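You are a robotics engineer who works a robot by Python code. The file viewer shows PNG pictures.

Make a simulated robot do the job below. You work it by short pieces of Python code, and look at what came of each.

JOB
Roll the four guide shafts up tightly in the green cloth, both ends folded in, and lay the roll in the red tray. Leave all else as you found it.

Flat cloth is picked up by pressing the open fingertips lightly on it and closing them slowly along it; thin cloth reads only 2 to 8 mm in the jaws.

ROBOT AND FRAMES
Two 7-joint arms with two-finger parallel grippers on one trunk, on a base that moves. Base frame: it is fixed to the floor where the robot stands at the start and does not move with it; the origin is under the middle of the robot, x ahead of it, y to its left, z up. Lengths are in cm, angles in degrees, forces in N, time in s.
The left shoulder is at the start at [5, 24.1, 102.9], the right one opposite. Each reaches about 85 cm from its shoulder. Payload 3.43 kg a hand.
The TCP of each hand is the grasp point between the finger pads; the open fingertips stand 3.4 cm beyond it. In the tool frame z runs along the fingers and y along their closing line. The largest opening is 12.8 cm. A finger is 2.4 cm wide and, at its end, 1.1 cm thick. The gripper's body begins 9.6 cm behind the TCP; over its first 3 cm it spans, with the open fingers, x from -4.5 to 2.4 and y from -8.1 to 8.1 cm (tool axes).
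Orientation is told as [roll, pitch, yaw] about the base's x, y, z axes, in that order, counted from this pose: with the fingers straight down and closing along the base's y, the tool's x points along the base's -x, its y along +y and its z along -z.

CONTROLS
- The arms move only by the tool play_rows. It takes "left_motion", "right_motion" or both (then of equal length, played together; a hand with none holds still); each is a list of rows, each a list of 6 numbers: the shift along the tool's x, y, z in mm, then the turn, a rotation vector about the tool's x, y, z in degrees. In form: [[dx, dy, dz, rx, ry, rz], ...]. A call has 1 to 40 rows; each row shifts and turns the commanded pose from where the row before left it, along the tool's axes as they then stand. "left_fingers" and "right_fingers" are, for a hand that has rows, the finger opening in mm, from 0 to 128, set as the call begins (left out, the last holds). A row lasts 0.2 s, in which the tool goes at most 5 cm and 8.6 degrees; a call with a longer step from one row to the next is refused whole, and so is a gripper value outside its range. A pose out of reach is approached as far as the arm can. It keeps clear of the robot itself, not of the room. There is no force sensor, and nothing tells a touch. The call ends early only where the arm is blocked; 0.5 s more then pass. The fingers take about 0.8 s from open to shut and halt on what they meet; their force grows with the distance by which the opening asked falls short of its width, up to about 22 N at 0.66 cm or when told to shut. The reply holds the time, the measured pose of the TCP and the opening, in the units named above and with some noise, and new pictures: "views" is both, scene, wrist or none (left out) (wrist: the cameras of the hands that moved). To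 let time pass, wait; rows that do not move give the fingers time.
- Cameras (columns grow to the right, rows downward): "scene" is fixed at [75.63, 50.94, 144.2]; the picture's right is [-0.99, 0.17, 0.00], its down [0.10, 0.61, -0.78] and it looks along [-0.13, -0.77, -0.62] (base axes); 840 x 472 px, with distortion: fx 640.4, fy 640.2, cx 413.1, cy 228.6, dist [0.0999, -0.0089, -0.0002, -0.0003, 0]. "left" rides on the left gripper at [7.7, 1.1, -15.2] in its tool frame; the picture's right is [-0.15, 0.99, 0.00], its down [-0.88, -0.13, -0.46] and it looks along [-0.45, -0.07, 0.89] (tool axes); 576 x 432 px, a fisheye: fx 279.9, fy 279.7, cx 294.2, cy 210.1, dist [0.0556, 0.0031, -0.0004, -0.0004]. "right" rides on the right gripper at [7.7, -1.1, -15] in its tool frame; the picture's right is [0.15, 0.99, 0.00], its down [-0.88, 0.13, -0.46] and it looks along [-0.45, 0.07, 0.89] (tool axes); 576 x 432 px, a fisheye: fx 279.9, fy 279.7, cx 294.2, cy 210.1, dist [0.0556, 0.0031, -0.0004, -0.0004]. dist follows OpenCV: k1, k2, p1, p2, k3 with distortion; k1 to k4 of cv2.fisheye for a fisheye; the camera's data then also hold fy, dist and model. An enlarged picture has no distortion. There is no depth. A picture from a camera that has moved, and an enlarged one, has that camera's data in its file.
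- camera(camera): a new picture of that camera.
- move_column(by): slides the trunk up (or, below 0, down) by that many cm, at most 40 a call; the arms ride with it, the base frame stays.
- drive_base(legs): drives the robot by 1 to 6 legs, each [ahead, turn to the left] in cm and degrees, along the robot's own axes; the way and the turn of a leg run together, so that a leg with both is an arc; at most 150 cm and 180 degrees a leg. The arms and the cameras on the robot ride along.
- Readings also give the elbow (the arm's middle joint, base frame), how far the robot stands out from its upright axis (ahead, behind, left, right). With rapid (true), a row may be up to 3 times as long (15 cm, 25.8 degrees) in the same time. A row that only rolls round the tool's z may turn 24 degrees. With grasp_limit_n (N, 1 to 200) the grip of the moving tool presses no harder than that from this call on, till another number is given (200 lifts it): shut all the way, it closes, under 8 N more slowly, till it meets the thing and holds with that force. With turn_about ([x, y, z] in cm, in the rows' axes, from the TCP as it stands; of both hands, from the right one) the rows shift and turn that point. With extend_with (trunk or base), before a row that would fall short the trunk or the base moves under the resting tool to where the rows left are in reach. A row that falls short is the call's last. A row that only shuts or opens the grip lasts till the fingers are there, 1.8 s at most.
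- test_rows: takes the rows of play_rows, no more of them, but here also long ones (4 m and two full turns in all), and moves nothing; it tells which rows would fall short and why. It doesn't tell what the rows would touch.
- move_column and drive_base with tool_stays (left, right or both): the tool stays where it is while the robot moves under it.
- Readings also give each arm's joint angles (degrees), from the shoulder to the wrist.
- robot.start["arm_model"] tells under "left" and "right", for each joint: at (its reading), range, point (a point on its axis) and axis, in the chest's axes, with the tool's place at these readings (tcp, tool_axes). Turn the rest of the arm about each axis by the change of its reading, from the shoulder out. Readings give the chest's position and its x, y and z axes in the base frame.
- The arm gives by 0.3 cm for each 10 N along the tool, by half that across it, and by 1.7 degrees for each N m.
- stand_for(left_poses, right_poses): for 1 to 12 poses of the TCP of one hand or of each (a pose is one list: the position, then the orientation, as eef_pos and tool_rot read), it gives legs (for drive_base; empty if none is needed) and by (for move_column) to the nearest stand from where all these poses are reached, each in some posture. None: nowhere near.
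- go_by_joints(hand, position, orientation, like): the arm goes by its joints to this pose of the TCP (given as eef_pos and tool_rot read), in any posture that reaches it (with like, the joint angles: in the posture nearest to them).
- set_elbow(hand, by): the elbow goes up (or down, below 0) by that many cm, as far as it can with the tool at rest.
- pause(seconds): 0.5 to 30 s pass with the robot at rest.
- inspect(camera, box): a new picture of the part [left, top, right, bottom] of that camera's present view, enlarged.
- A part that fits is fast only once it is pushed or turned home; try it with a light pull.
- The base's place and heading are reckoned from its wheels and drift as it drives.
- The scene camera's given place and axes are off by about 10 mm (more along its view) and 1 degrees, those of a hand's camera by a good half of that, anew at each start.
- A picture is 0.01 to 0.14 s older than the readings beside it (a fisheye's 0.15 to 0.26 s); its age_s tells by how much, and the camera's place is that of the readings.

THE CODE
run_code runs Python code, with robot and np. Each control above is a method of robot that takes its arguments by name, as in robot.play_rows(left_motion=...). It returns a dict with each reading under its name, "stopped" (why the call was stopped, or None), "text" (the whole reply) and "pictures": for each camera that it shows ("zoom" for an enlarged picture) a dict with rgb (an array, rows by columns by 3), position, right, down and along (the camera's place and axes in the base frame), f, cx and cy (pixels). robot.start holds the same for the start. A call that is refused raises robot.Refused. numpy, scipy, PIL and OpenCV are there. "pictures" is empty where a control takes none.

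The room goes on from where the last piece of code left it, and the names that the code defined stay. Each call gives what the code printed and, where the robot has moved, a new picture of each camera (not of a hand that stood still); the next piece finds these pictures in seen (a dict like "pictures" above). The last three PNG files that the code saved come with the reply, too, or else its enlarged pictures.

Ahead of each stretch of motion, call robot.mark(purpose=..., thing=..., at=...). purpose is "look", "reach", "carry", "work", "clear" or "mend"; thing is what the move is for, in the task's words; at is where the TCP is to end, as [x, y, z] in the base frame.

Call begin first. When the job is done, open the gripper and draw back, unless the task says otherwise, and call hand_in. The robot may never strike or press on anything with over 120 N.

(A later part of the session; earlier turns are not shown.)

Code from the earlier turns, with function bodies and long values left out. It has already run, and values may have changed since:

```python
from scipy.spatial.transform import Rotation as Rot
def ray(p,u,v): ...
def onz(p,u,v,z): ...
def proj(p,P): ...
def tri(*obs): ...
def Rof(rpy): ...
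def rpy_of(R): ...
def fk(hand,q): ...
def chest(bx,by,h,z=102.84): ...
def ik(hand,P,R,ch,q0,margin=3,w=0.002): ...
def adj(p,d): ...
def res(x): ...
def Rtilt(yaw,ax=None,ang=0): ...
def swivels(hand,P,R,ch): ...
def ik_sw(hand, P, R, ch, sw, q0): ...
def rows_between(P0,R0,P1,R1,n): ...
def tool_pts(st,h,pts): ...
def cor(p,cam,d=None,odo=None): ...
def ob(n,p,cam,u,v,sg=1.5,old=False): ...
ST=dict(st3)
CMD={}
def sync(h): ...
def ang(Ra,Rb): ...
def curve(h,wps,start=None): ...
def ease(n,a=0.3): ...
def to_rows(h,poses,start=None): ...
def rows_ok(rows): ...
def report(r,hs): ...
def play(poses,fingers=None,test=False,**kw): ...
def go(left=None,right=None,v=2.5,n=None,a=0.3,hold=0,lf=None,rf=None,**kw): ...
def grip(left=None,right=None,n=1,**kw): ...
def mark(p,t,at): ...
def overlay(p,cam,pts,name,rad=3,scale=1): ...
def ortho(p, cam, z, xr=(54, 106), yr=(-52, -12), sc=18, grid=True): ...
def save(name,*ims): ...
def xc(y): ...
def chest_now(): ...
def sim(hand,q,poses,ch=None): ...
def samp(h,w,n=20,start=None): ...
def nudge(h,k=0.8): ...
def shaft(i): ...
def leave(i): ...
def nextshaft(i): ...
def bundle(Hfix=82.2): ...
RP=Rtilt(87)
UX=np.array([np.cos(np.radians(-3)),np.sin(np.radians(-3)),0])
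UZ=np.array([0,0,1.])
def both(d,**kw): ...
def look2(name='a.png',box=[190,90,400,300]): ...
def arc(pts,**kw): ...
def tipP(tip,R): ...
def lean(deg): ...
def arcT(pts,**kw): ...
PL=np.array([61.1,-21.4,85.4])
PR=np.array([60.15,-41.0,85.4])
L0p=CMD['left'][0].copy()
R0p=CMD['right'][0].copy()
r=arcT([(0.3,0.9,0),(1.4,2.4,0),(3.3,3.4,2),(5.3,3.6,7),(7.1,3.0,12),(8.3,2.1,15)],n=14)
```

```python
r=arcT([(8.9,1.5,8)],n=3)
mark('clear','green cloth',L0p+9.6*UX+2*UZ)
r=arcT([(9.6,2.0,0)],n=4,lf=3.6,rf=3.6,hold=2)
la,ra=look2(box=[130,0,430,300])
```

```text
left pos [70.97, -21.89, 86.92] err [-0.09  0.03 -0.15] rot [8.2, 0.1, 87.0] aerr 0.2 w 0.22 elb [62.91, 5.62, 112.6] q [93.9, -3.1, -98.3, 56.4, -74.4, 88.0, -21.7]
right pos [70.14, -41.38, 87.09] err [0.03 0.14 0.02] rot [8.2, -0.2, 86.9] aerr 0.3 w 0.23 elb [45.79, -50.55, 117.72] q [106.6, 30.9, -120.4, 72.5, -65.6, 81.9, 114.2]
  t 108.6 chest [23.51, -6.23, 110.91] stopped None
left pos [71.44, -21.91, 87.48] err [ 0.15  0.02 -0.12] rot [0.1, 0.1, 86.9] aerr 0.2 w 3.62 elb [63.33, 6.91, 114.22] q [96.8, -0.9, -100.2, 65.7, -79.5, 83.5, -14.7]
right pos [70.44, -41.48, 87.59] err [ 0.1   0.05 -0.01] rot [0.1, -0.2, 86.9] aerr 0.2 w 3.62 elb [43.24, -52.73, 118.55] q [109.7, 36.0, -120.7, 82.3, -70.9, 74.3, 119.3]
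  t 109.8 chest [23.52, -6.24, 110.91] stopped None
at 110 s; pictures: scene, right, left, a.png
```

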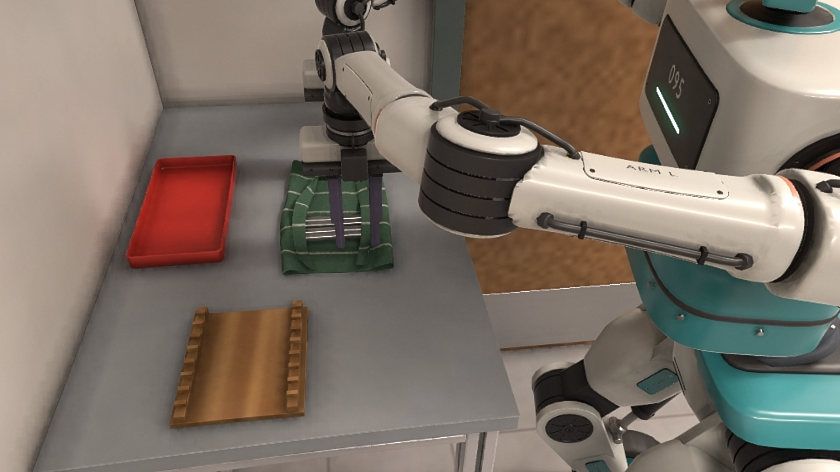

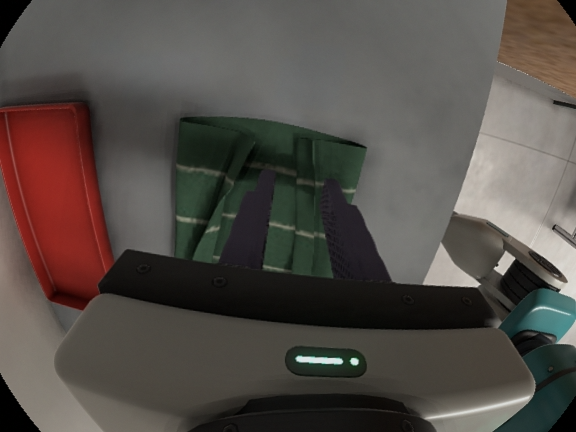

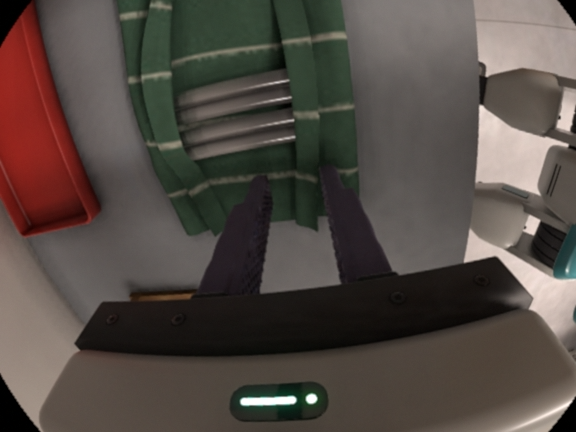

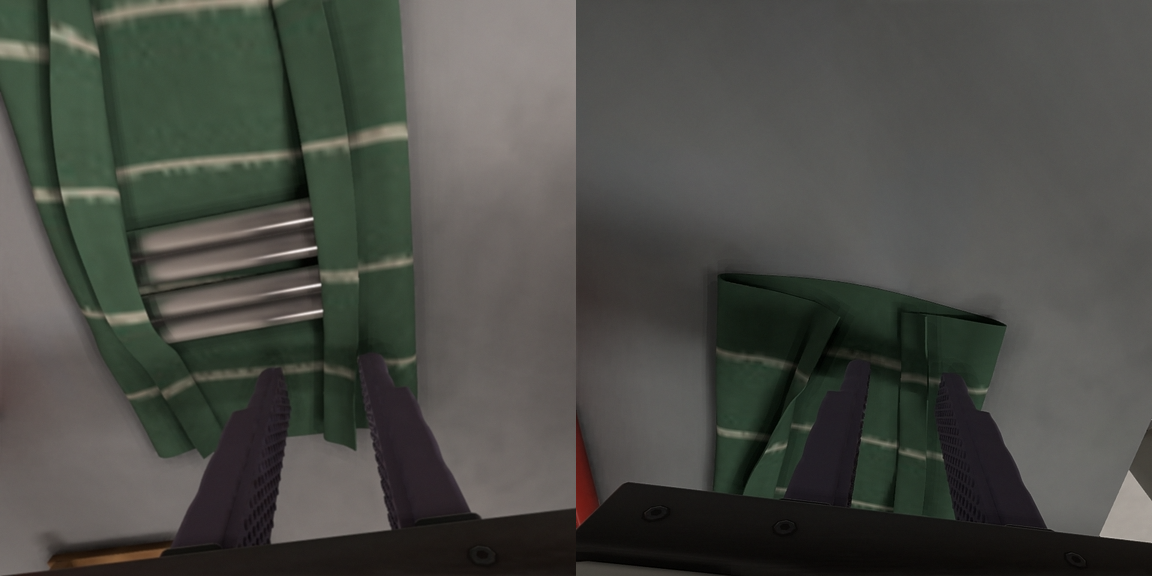

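```python
zz=robot.inspect(camera='scene',box=[265,195,405,285])['pictures']['zoom']
ra=robot.inspect(camera='right',box=[270,115,380,225])['pictures']['zoom']
save('a.png',zz['rgb'],ra['rgb'])
save('b.png',ortho(seen['left'],'left',83.6,(62,86),(-42,-14),24),ortho(seen['right'],'right',82.6,(62,86),(-50,-30),24))
```

```text
at 110 s; pictures: a.png, b.png
```

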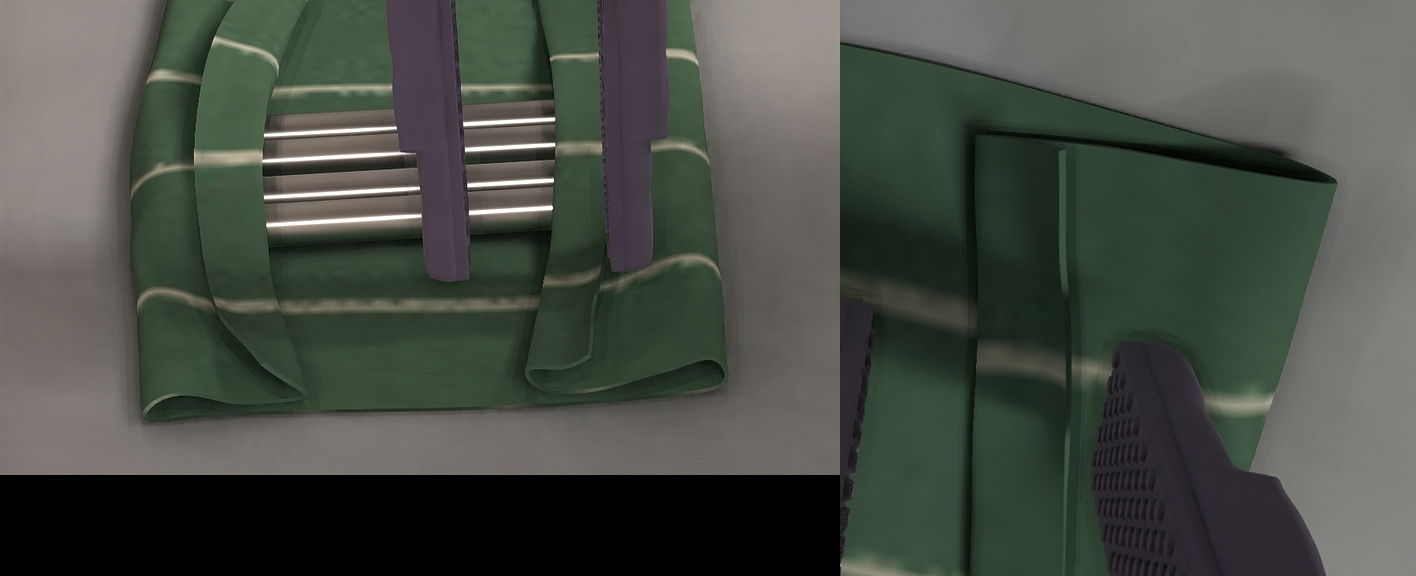

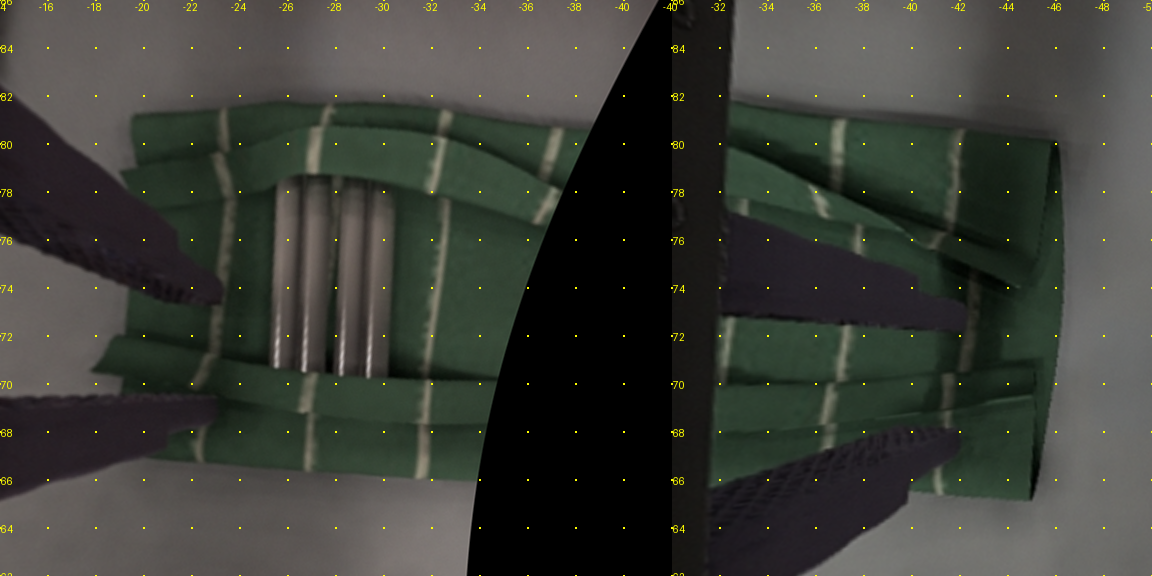

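```python
nudge('left',0.5); nudge('right',0.5)
PL=np.array([74.8,-26.4,87.05]); PR=np.array([73.5,-43.4,86.15])
mark('work','green cloth',PL)
wl1=[([72.2,-22.8,89.3],RP),PL+[0,0,2.3]]; wr1=[([71.2,-42,88.8],RP),PR+[0,0,2.5]]
t=go(left=wl1+[PL],right=wr1+[PR],n=10,test=True)
```

```text
every row is in reach
at 110 s; pictures: scene
```

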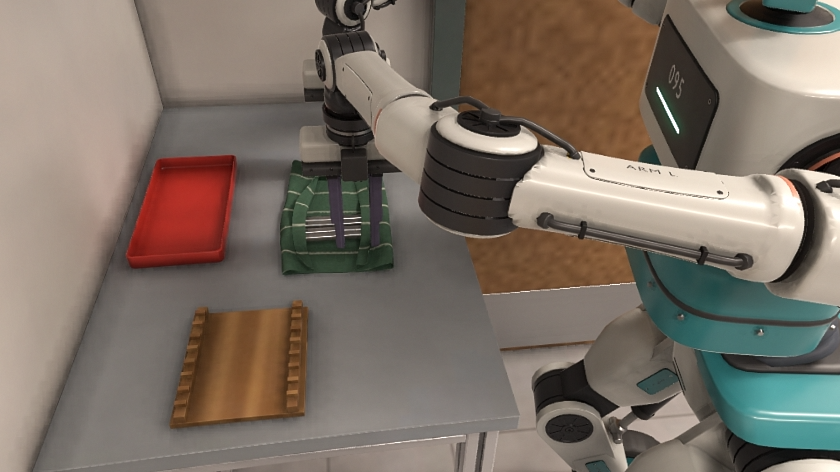

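```python
r=go(left=[([71.9,-22.5,89.0],RP)],right=[([70.9,-41.8,88.7],RP)],n=2,a=0)
r=go(left=[[73.8,-25.2,89.3],PL+[0,0,1.3],PL],right=[[72.7,-43,88.7],PR+[0,0,1.3],PR],n=9,lf=12.8,rf=10.5)
la,ra=look2(box=[150,70,440,300])
```

```text
left pos [71.73, -22.55, 89.05] err [-0.17 -0.05  0.05] rot [0.2, 0.1, 86.9] aerr 0.2 w 3.62 elb [63.15, 6.24, 114.95] q [97.8, -2.2, -99.2, 62.8, -78.6, 85.2, -16.2]
right pos [70.77, -41.77, 88.52] err [-0.13  0.03 -0.18] rot [0.1, -0.2, 87.0] aerr 0.2 w 3.62 elb [43.57, -52.82, 119.29] q [110.3, 35.8, -120.2, 80.9, -70.2, 75.7, 118.2]
  t 110.7 chest [23.53, -6.23, 110.91] stopped None
left pos [74.8, -26.33, 87.04] err [ 0.    0.07 -0.01] rot [-0.2, -0.1, 87.0] aerr 0.2 w 12.8 elb [60.36, -0.39, 112.21] q [93.7, -14.7, -100.0, 38.6, -79.3, 85.9, -27.4]
right pos [73.46, -43.43, 86.16] err [-0.04 -0.03  0.01] rot [-0.1, -0.1, 87.0] aerr 0.1 w 10.5 elb [45.53, -51.61, 117.15] q [105.2, 32.4, -119.7, 71.2, -70.4, 74.5, 112.8]
  t 113.0 chest [23.52, -6.23, 110.91] stopped None
at 113 s; pictures: scene, right, left, a.png
```

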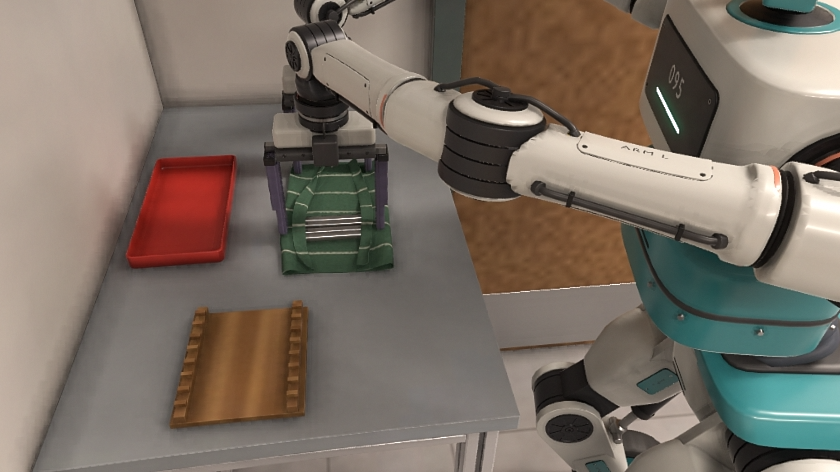

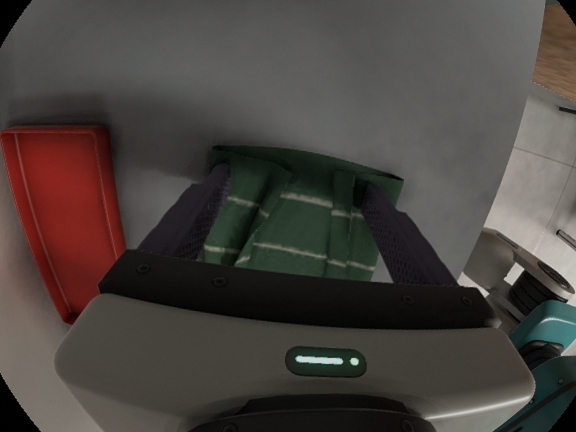

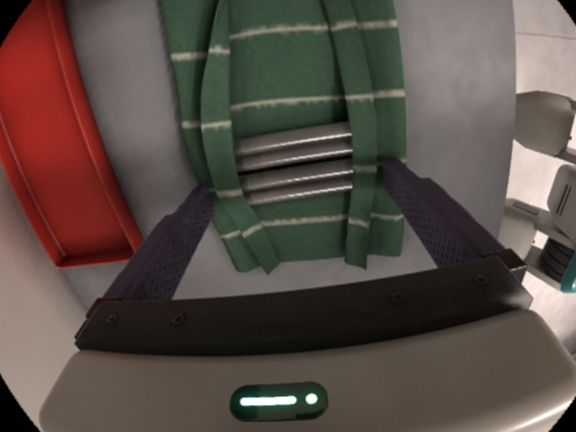

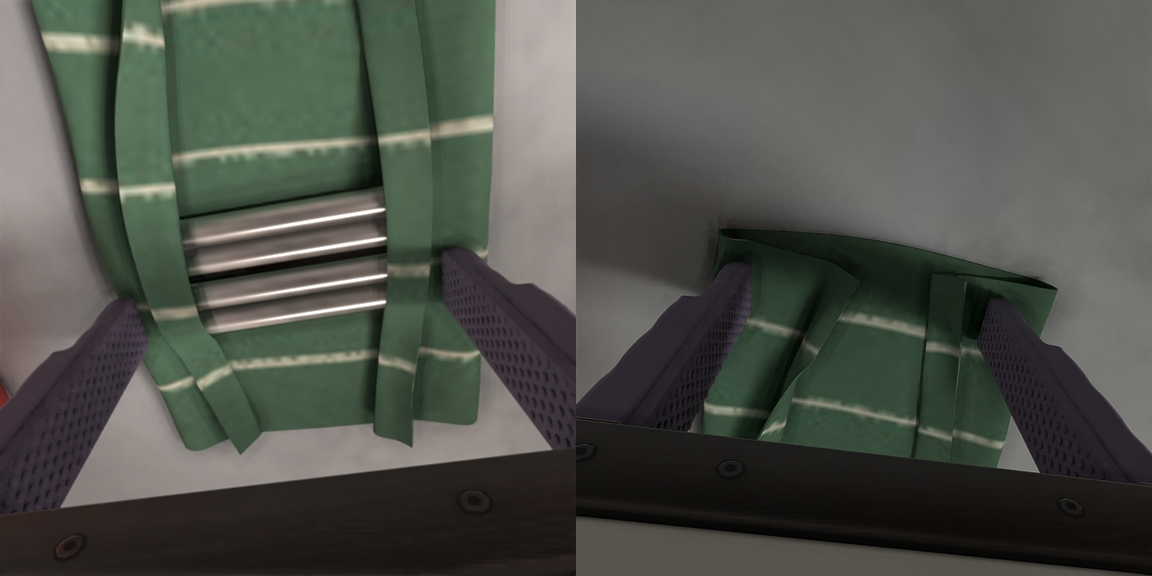

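```python
r=grip(left=9.5,right=7.5)
la,ra=look2('b.png',box=[150,70,440,300])
r=grip(left=6.3,right=4.8)
la,ra=look2(box=[150,70,440,300])
```

```text
left pos [74.8, -26.33, 87.04] err [ 0.    0.07 -0.01] rot [-0.2, -0.1, 87.0] aerr 0.2 w 9.48 elb [60.41, 0.23, 112.07] q [93.7, -14.7, -100.0, 38.6, -79.4, 85.9, -27.4]
right pos [73.45, -43.43, 86.16] err [-0.05 -0.03  0.01] rot [-0.1, -0.1, 87.0] aerr 0.1 w 7.49 elb [45.45, -51.52, 117.1] q [105.2, 32.4, -119.7, 71.3, -70.4, 74.5, 112.8]
  t 114.5 chest [23.53, -6.23, 110.91] stopped None
left pos [74.81, -26.33, 87.06] err [0.01 0.07 0.01] rot [-0.3, -0.1, 87.0] aerr 0.3 w 6.33 elb [60.41, 0.23, 112.07] q [93.7, -14.7, -100.0, 38.7, -79.4, 85.9, -27.3]
right pos [73.45, -43.43, 86.16] err [-0.05 -0.03  0.01] rot [-0.1, -0.1, 87.0] aerr 0.1 w 4.79 elb [45.45, -51.52, 117.1] q [105.2, 32.4, -119.7, 71.3, -70.4, 74.5, 112.8]
  t 115.7 chest [23.52, -6.23, 110.91] stopped None
at 116 s; pictures: scene, right, left, b.png, a.png
```

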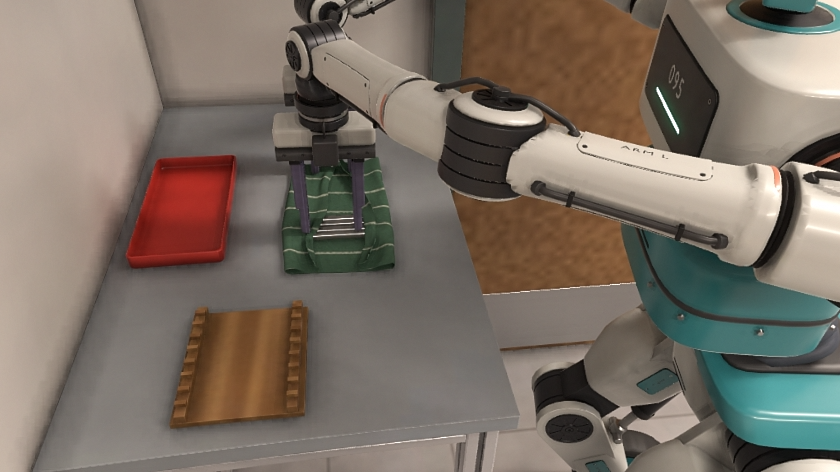

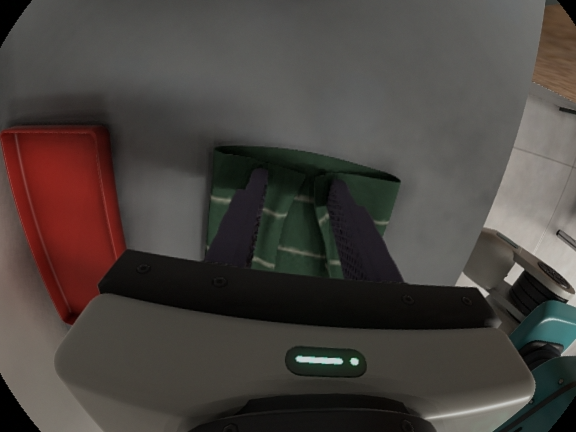

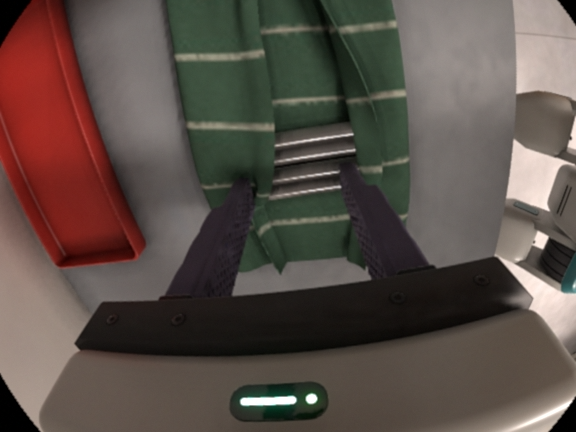

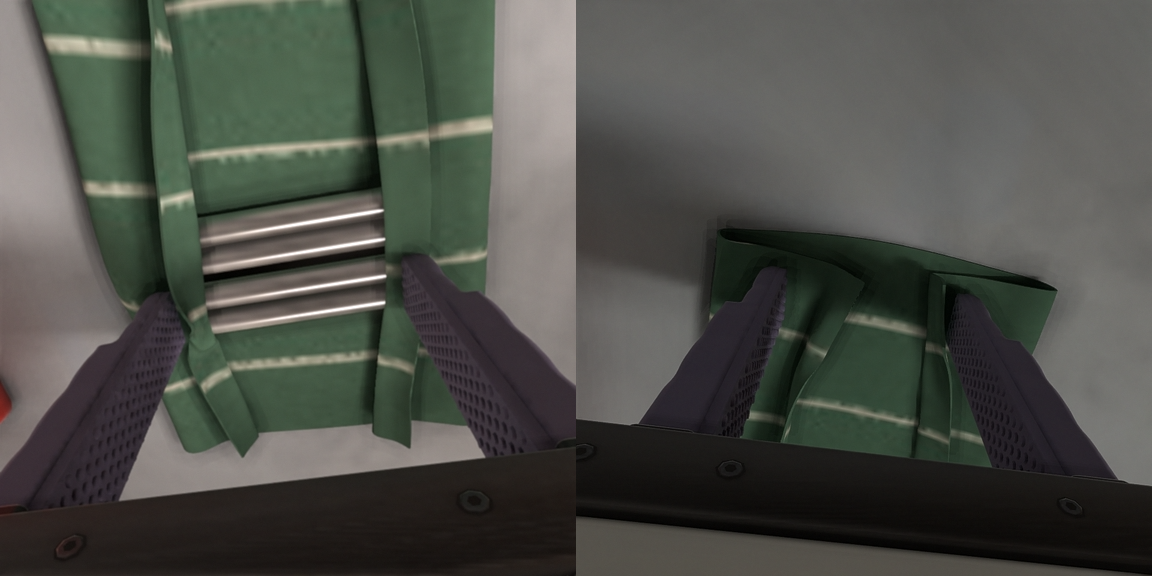

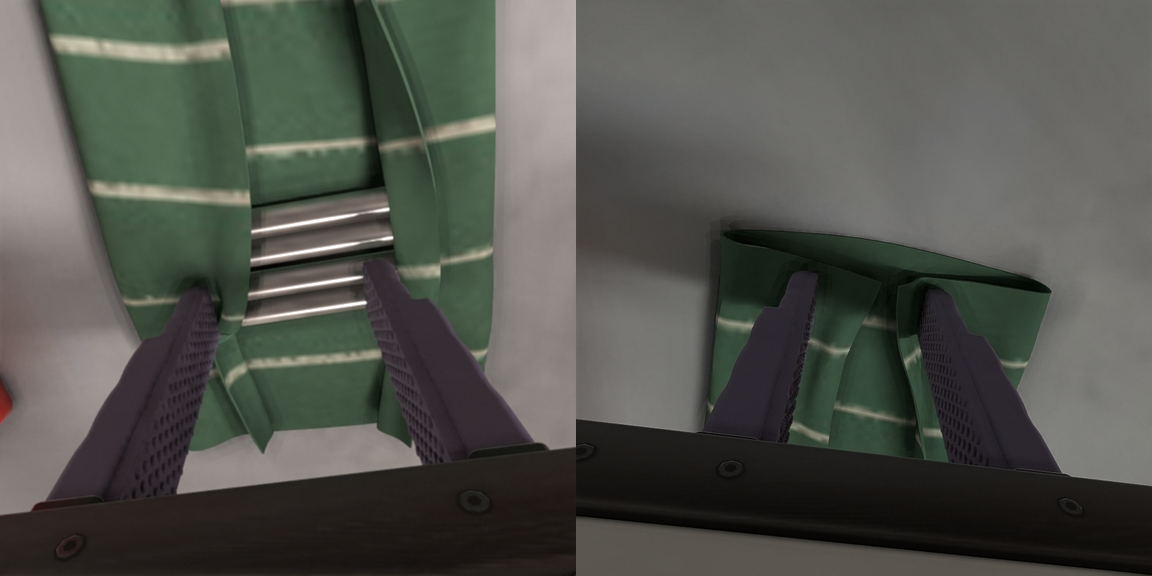

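```python
r=grip(left=3.2,right=2.0)
la,ra=look2(box=[150,0,440,300])
zz=robot.inspect(camera='scene',box=[265,195,405,285])['pictures']['zoom']
save('c.png',zz['rgb'])
save('b.png',ortho(la,'left',83.6,(62,86),(-42,-14),24))
```

```text
left pos [74.82, -26.36, 86.99] err [ 0.02  0.04 -0.06] rot [0.1, 0.1, 86.9] aerr 0.2 w 3.25 elb [60.18, -0.0, 111.98] q [93.6, -15.0, -100.0, 37.8, -79.3, 86.1, -27.8]
right pos [73.45, -43.44, 86.17] err [-0.05 -0.04  0.02] rot [-0.1, -0.1, 87.0] aerr 0.1 w 2.0 elb [45.45, -51.52, 117.1] q [105.2, 32.4, -119.7, 71.3, -70.4, 74.5, 112.8]
  t 117.0 chest [23.52, -6.24, 110.91] stopped None
at 117 s; pictures: scene, right, left, a.png, c.png, b.png
```

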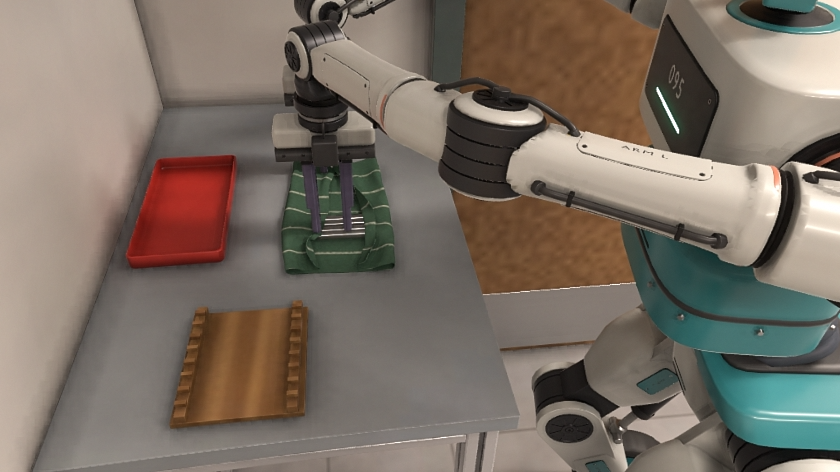

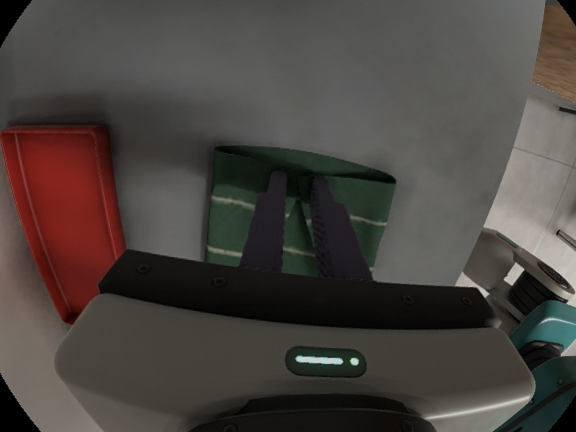

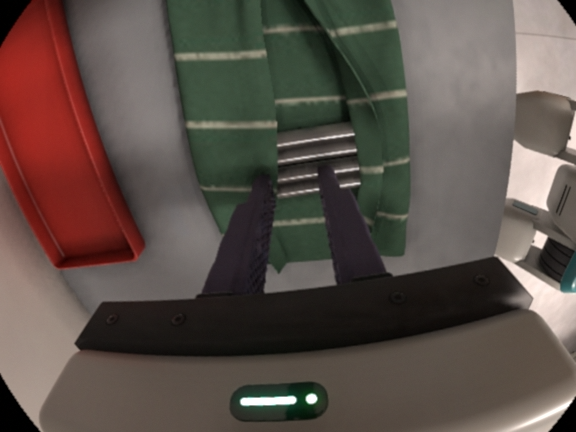

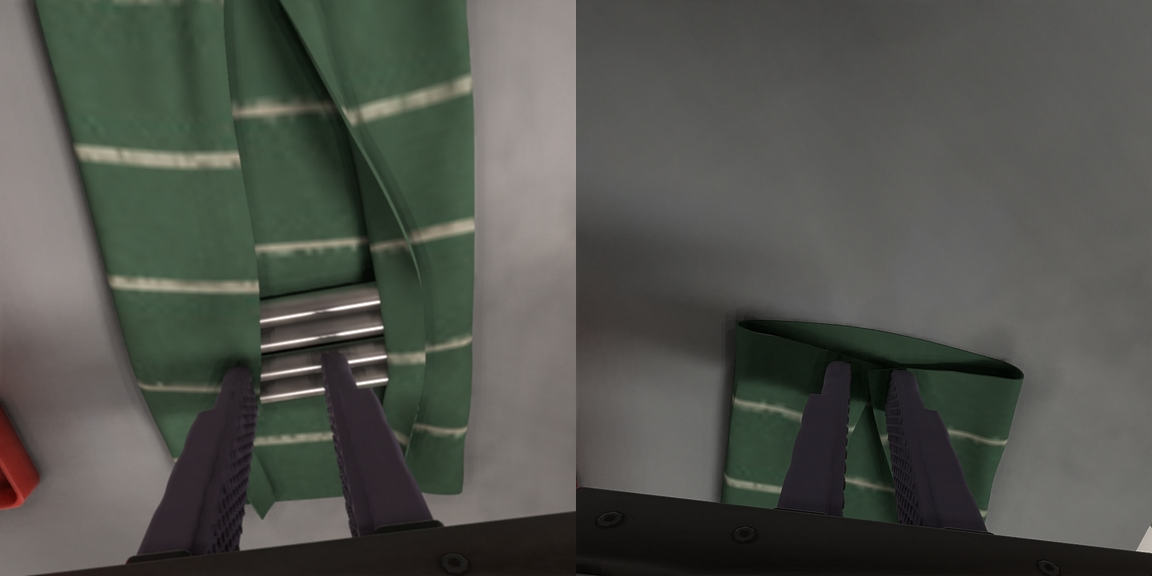

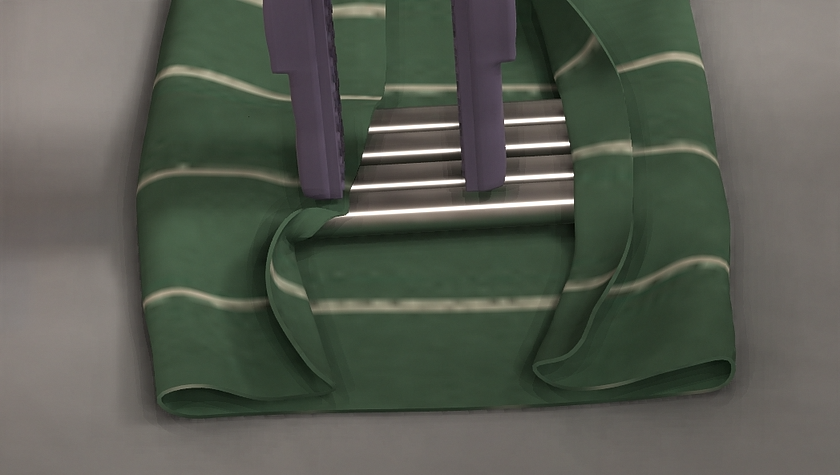

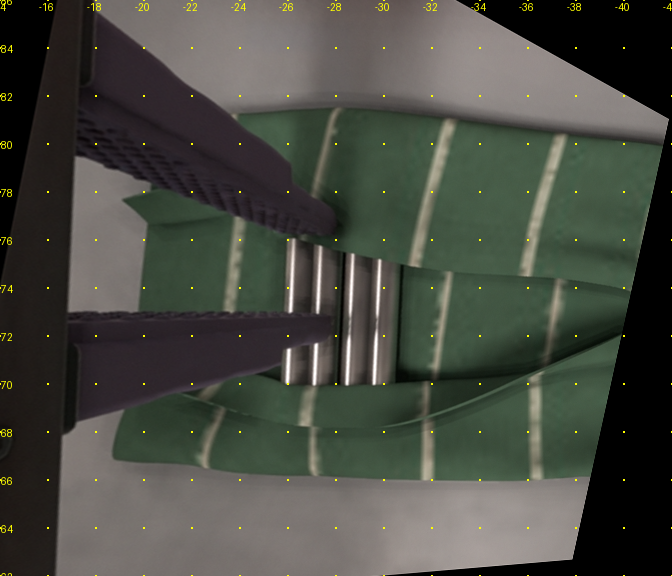

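```python
mark('mend','green cloth',[73.9,-26.9,86.9])
r=go(left=[CMD['left'][0]+[0,0,1.9]],n=2,a=0)
PL=np.array([73.85,-26.9,86.92])
r=go(left=[PL+[0.1,0,1.9],PL+[0,0,1.0],PL],n=6,lf=12.6)
r=grip(left=9.5)
la=robot.inspect(camera='left',box=[150,0,440,300])['pictures']['zoom']
zz=robot.inspect(camera='scene',box=[265,195,405,285])['pictures']['zoom']
save('a.png',la['rgb'],zz['rgb'])
```

```text
left pos [74.66, -26.4, 89.06] err [-0.14  0.    0.11] rot [0.1, 0.1, 86.9] aerr 0.2 w 3.25 elb [60.49, -0.09, 113.64] q [95.5, -14.9, -99.0, 38.0, -78.5, 87.8, -27.8]
  t 117.9 chest [23.52, -6.24, 110.91] stopped None
left pos [73.84, -27.01, 86.87] err [-0.01 -0.11 -0.05] rot [0.1, 0.1, 86.9] aerr 0.2 w 12.6 elb [60.33, 0.02, 112.24] q [93.5, -15.3, -100.0, 39.4, -79.4, 85.8, -26.0]
  t 119.5 chest [23.52, -6.23, 110.91] stopped None
left pos [73.83, -26.99, 86.88] err [-0.02 -0.09 -0.04] rot [0.1, 0.1, 86.9] aerr 0.2 w 9.35 elb [60.33, 0.02, 112.24] q [93.5, -15.2, -100.0, 39.6, -79.4, 85.7, -25.9]
  t 120.6 chest [23.53, -6.23, 110.91] stopped None
at 121 s; pictures: scene, left, a.png
```

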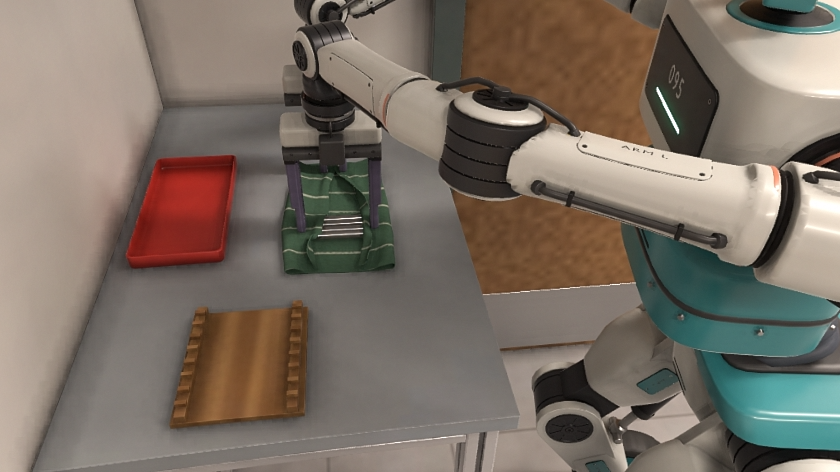

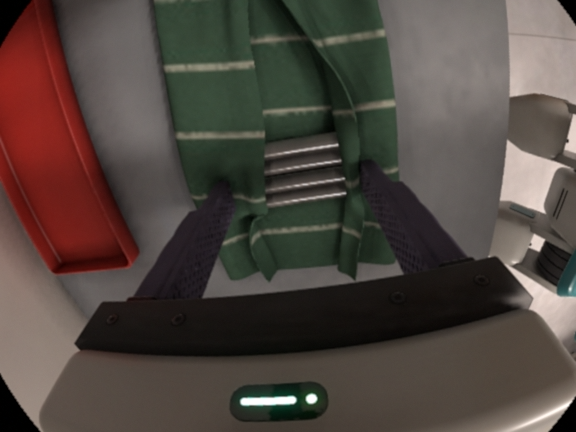

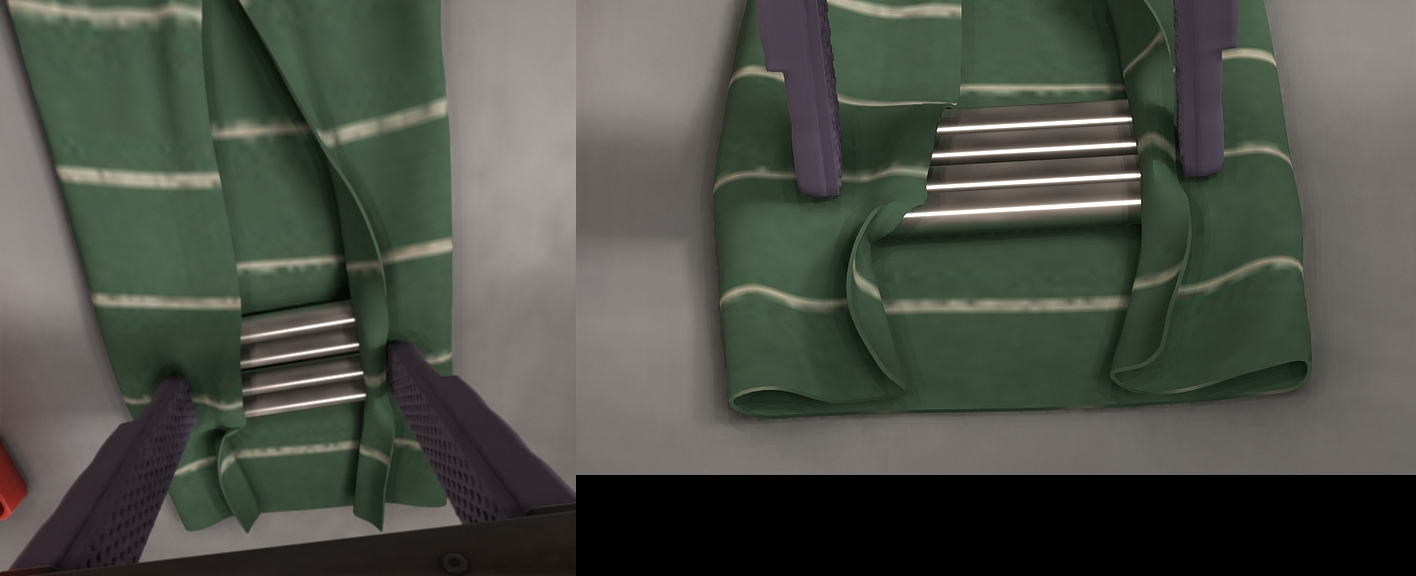

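```python
r=grip(left=6.3)
r=grip(left=3.0)
la=robot.inspect(camera='left',box=[150,0,440,300])['pictures']['zoom']
zz=robot.inspect(camera='scene',box=[265,195,405,285])['pictures']['zoom']
save('a.png',la['rgb'],zz['rgb'])
```

```text
left pos [73.84, -26.99, 86.9] err [-0.01 -0.09 -0.02] rot [0.1, 0.1, 86.9] aerr 0.2 w 6.18 elb [60.33, 0.02, 112.24] q [93.5, -15.2, -100.0, 39.6, -79.5, 85.7, -25.9]
  t 122.0 chest [23.52, -6.23, 110.91] stopped None
left pos [73.71, -27.02, 86.81] err [-0.14 -0.12 -0.11] rot [0.1, 0.1, 86.9] aerr 0.2 w 2.9 elb [60.33, 0.02, 112.24] q [93.6, -15.1, -100.0, 39.7, -79.5, 85.8, -25.9]
  t 123.4 chest [23.52, -6.23, 110.91] stopped None
at 123 s; pictures: scene, left, a.png
```

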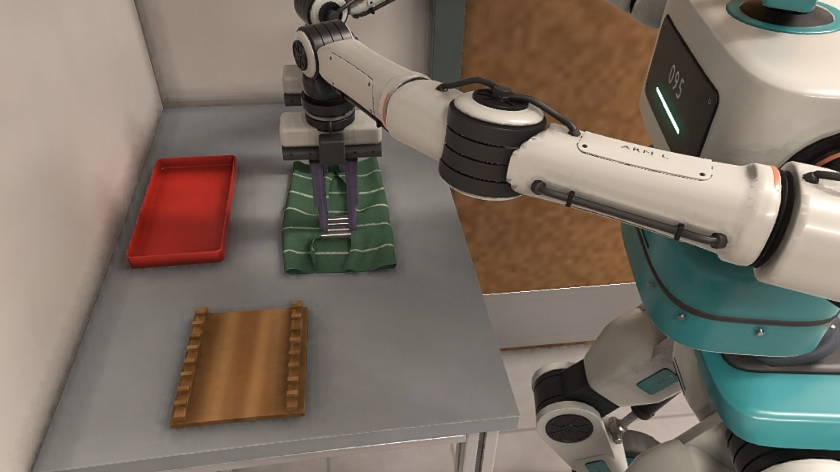

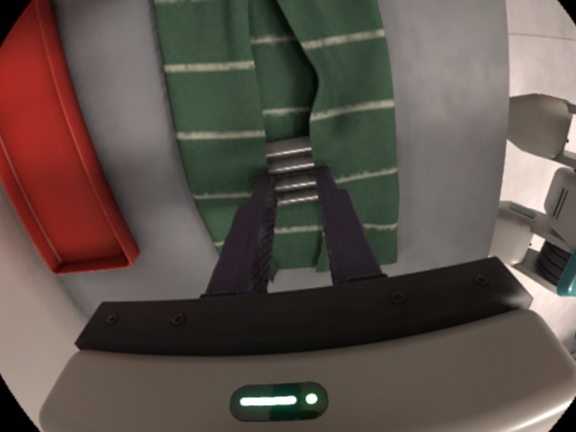

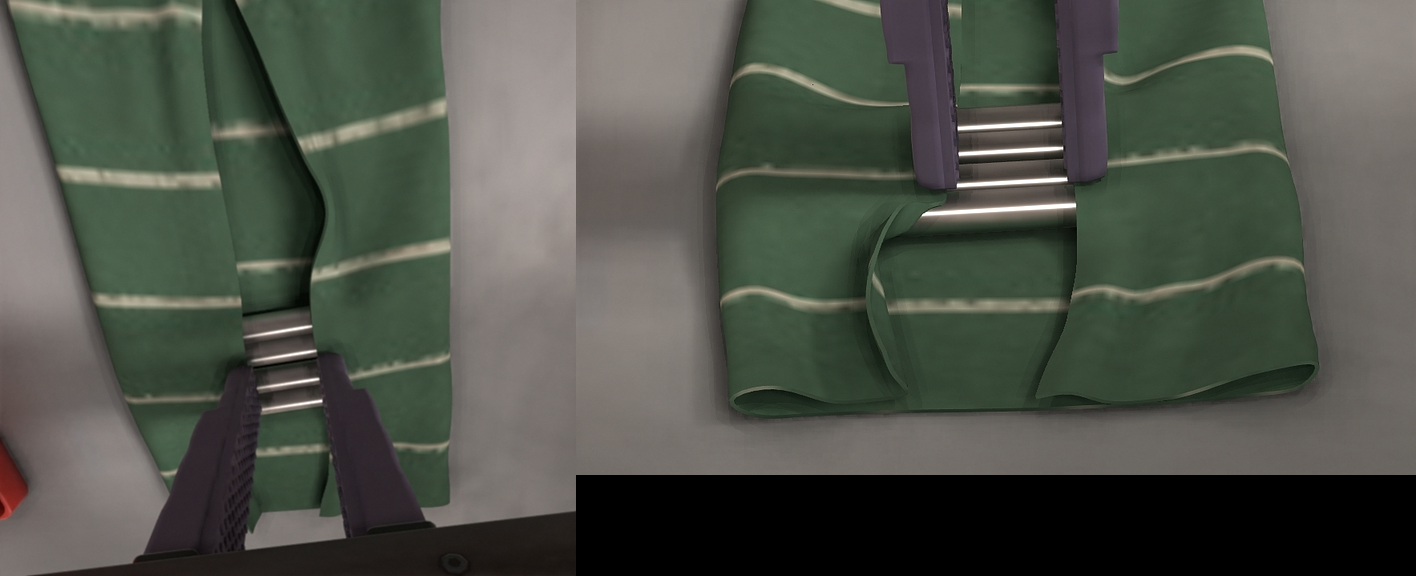

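```python
PL=np.array([73.9,-22.5,86.6])
mark('work','green cloth',PL)
r=go(left=[CMD['left'][0]+[0,0.2,2.0]],right=[CMD['right'][0]+[0,0,2.0]],n=2,a=0)
r=go(left=[PL+[0,-2,2.9],PL+[0,0,1.6],PL],n=7,lf=10.5)
r=grip(left=6.0)
r=grip(left=2.2)
zz=robot.inspect(camera='scene',box=[265,195,405,285])['pictures']['zoom']
```

```text
left pos [73.75, -26.86, 88.92] err [-0.1  -0.16  0.  ] rot [0.0, 0.1, 86.9] aerr 0.1 w 2.9 elb [60.27, 0.23, 113.35] q [95.6, -14.6, -98.9, 40.4, -78.7, 87.5, -25.7]
right pos [73.39, -43.5, 87.97] err [-0.11 -0.1  -0.18] rot [-0.1, -0.1, 87.0] aerr 0.1 w 2.0 elb [45.17, -51.54, 117.87] q [107.1, 32.7, -119.1, 71.5, -69.8, 76.6, 112.8]
  t 124.3 chest [23.53, -6.24, 110.91] stopped None
left pos [73.84, -22.47, 86.7] err [-0.06  0.03  0.1 ] rot [0.0, 0.0, 86.8] aerr 0.2 w 10.51 elb [62.77, 5.6, 113.12] q [94.8, -3.8, -100.2, 56.9, -80.3, 83.9, -20.4]
  t 126.1 chest [23.53, -6.24, 110.91] stopped None
left pos [73.85, -22.45, 86.7] err [-0.05  0.05  0.1 ] rot [0.0, 0.0, 86.8] aerr 0.2 w 6.0 elb [62.77, 5.6, 113.12] q [94.8, -3.8, -100.2, 56.9, -80.3, 83.9, -20.4]
  t 127.0 chest [23.53, -6.23, 110.91] stopped None
left pos [73.85, -22.45, 86.7] err [-0.05  0.05  0.1 ] rot [0.0, 0.0, 86.8] aerr 0.2 w 2.23 elb [62.77, 5.6, 113.12] q [94.8, -3.8, -100.2, 56.9, -80.3, 83.9, -20.4]
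  t 132.3 chest [23.53, -6.23, 110.91] stopped None
at 132 s; pictures: scene, right, left, 180_zoom.png
```

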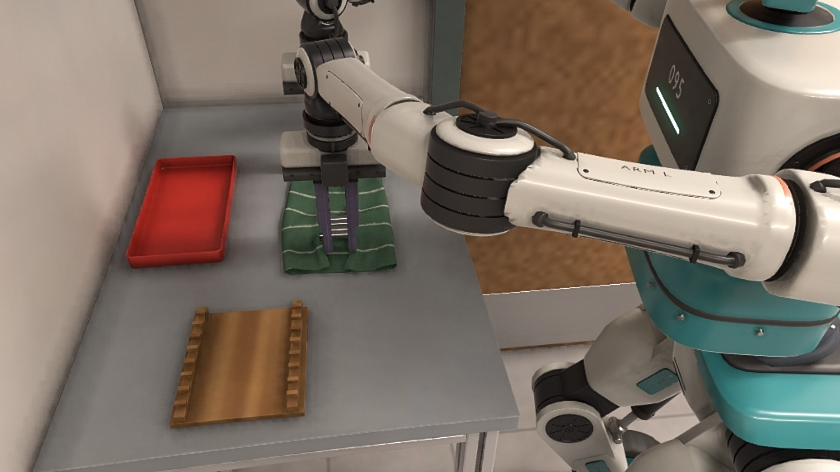

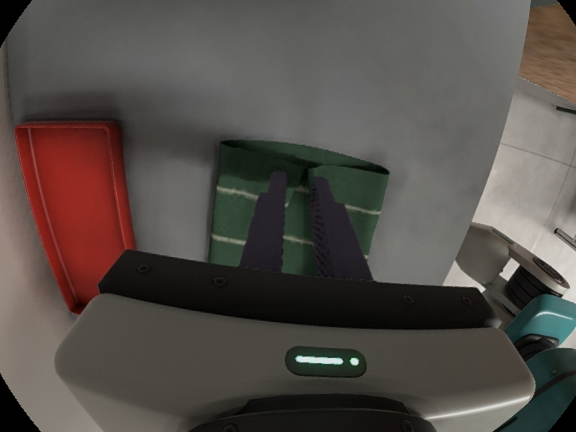

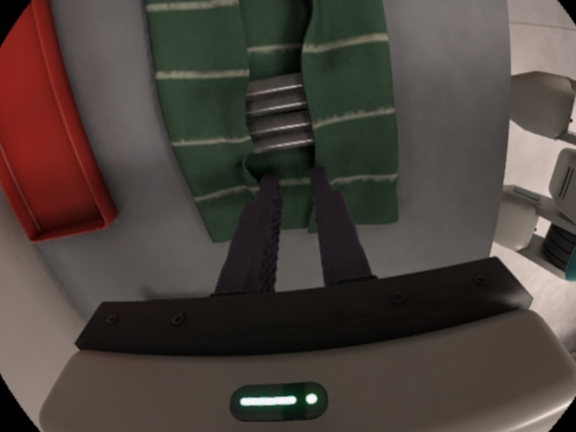

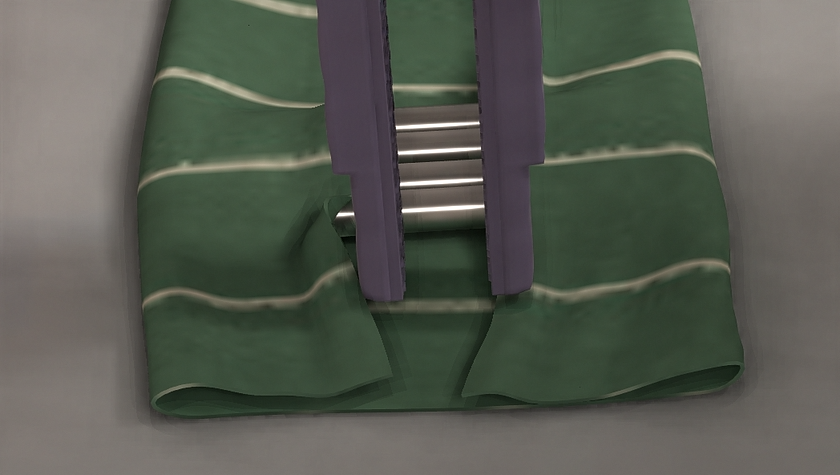

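```python
save('b.png',ortho(seen['left'],'left',82.3,(62,86),(-36,-14),28))
def tiltx(R,deg): return Rot.from_rotvec(np.radians(deg)*UX).as_matrix()@R   # >0: hand toward -y
RR=Rtilt(177)
nudge('left',0.5); nudge('right',0.5)
Rw=tiltx(RP,-50)
wl=[CMD['left'][0]+[0,0.5,2.6],(tipP([74.2,-14,88.5],tiltx(RP,-20)),tiltx(RP,-20)),(tipP([74.5,-6,88.5],Rw),Rw)]
wr=[([73.5,-42.5,90],Rtilt(92)),([73.8,-35,91],Rtilt(125)),([74.1,-24,90.3],Rtilt(168)),([74.2,-20.2,88],RR)]
t=go(left=wl,right=wr,test=True,v=2.6)
q,E=sim('left',ST['left_joint angles'],samp('left',wl)); print(q,E[-1])
```

```text
every row is in reach
[ 75.97  59.8  -80.89 100.5  -59.35  52.55 -53.63] [ 56.07  37.48 107.02]
at 132 s; pictures: scene, b.png
```

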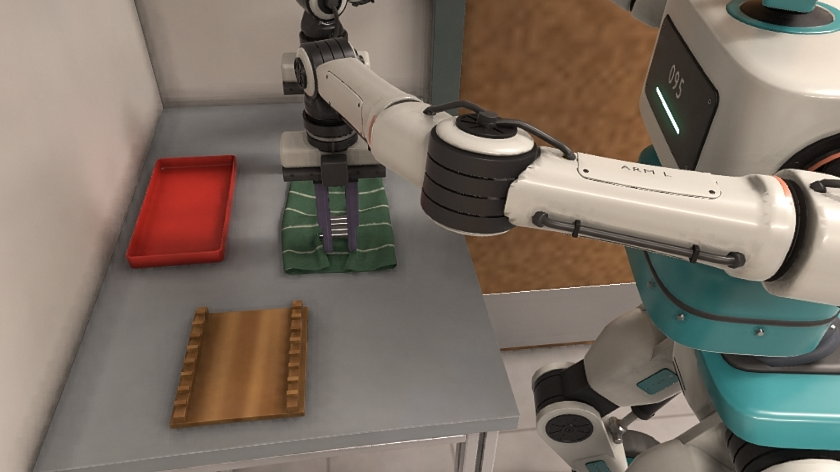

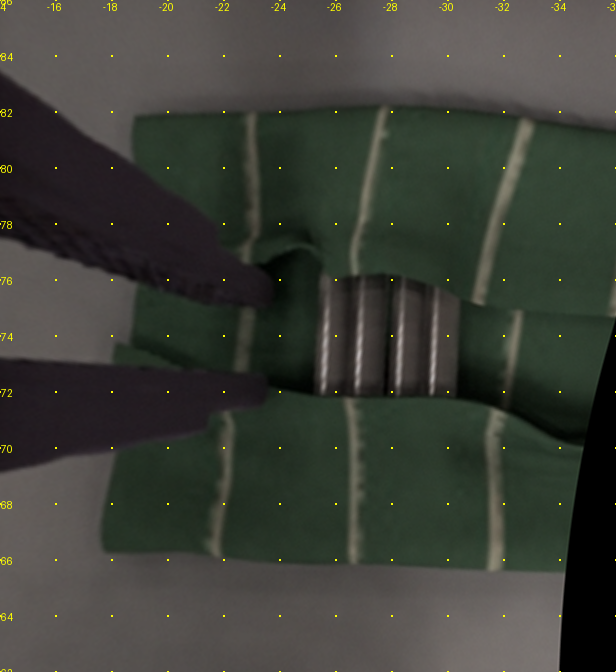

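```python
mark('reach','green cloth',[74.2,-20.2,88])
r=go(left=wl,right=wr,v=2.6,rf=2.4)
ra=robot.inspect(camera='right',box=[190,60,420,290])['pictures']['zoom']
la=robot.inspect(camera='left',box=[190,60,400,270])['pictures']['zoom']
save('a.png',la['rgb'],ra['rgb'])
save('b.png',ortho(seen['right'],'right',82.3,(62,86),(-36,-14),28))
```

```text
left pos [74.5, -3.54, 90.74] err [-0.14 -0.14  0.05] rot [-0.2, 49.7, 87.1] aerr 0.4 w 2.23 elb [56.24, 37.46, 107.23] q [76.5, 60.0, -81.3, 101.6, -60.2, 51.9, -52.1]
right pos [74.17, -20.06, 88.05] err [-0.03  0.14  0.05] rot [0.2, 0.0, 177.0] aerr 0.2 w 2.39 elb [52.18, -39.98, 116.59] q [101.8, 7.9, -107.8, 70.2, -73.2, 79.3, 48.9]
  t 137.2 chest [23.53, -6.23, 110.88] stopped None
at 137 s; pictures: scene, right, left, a.png, b.png
```

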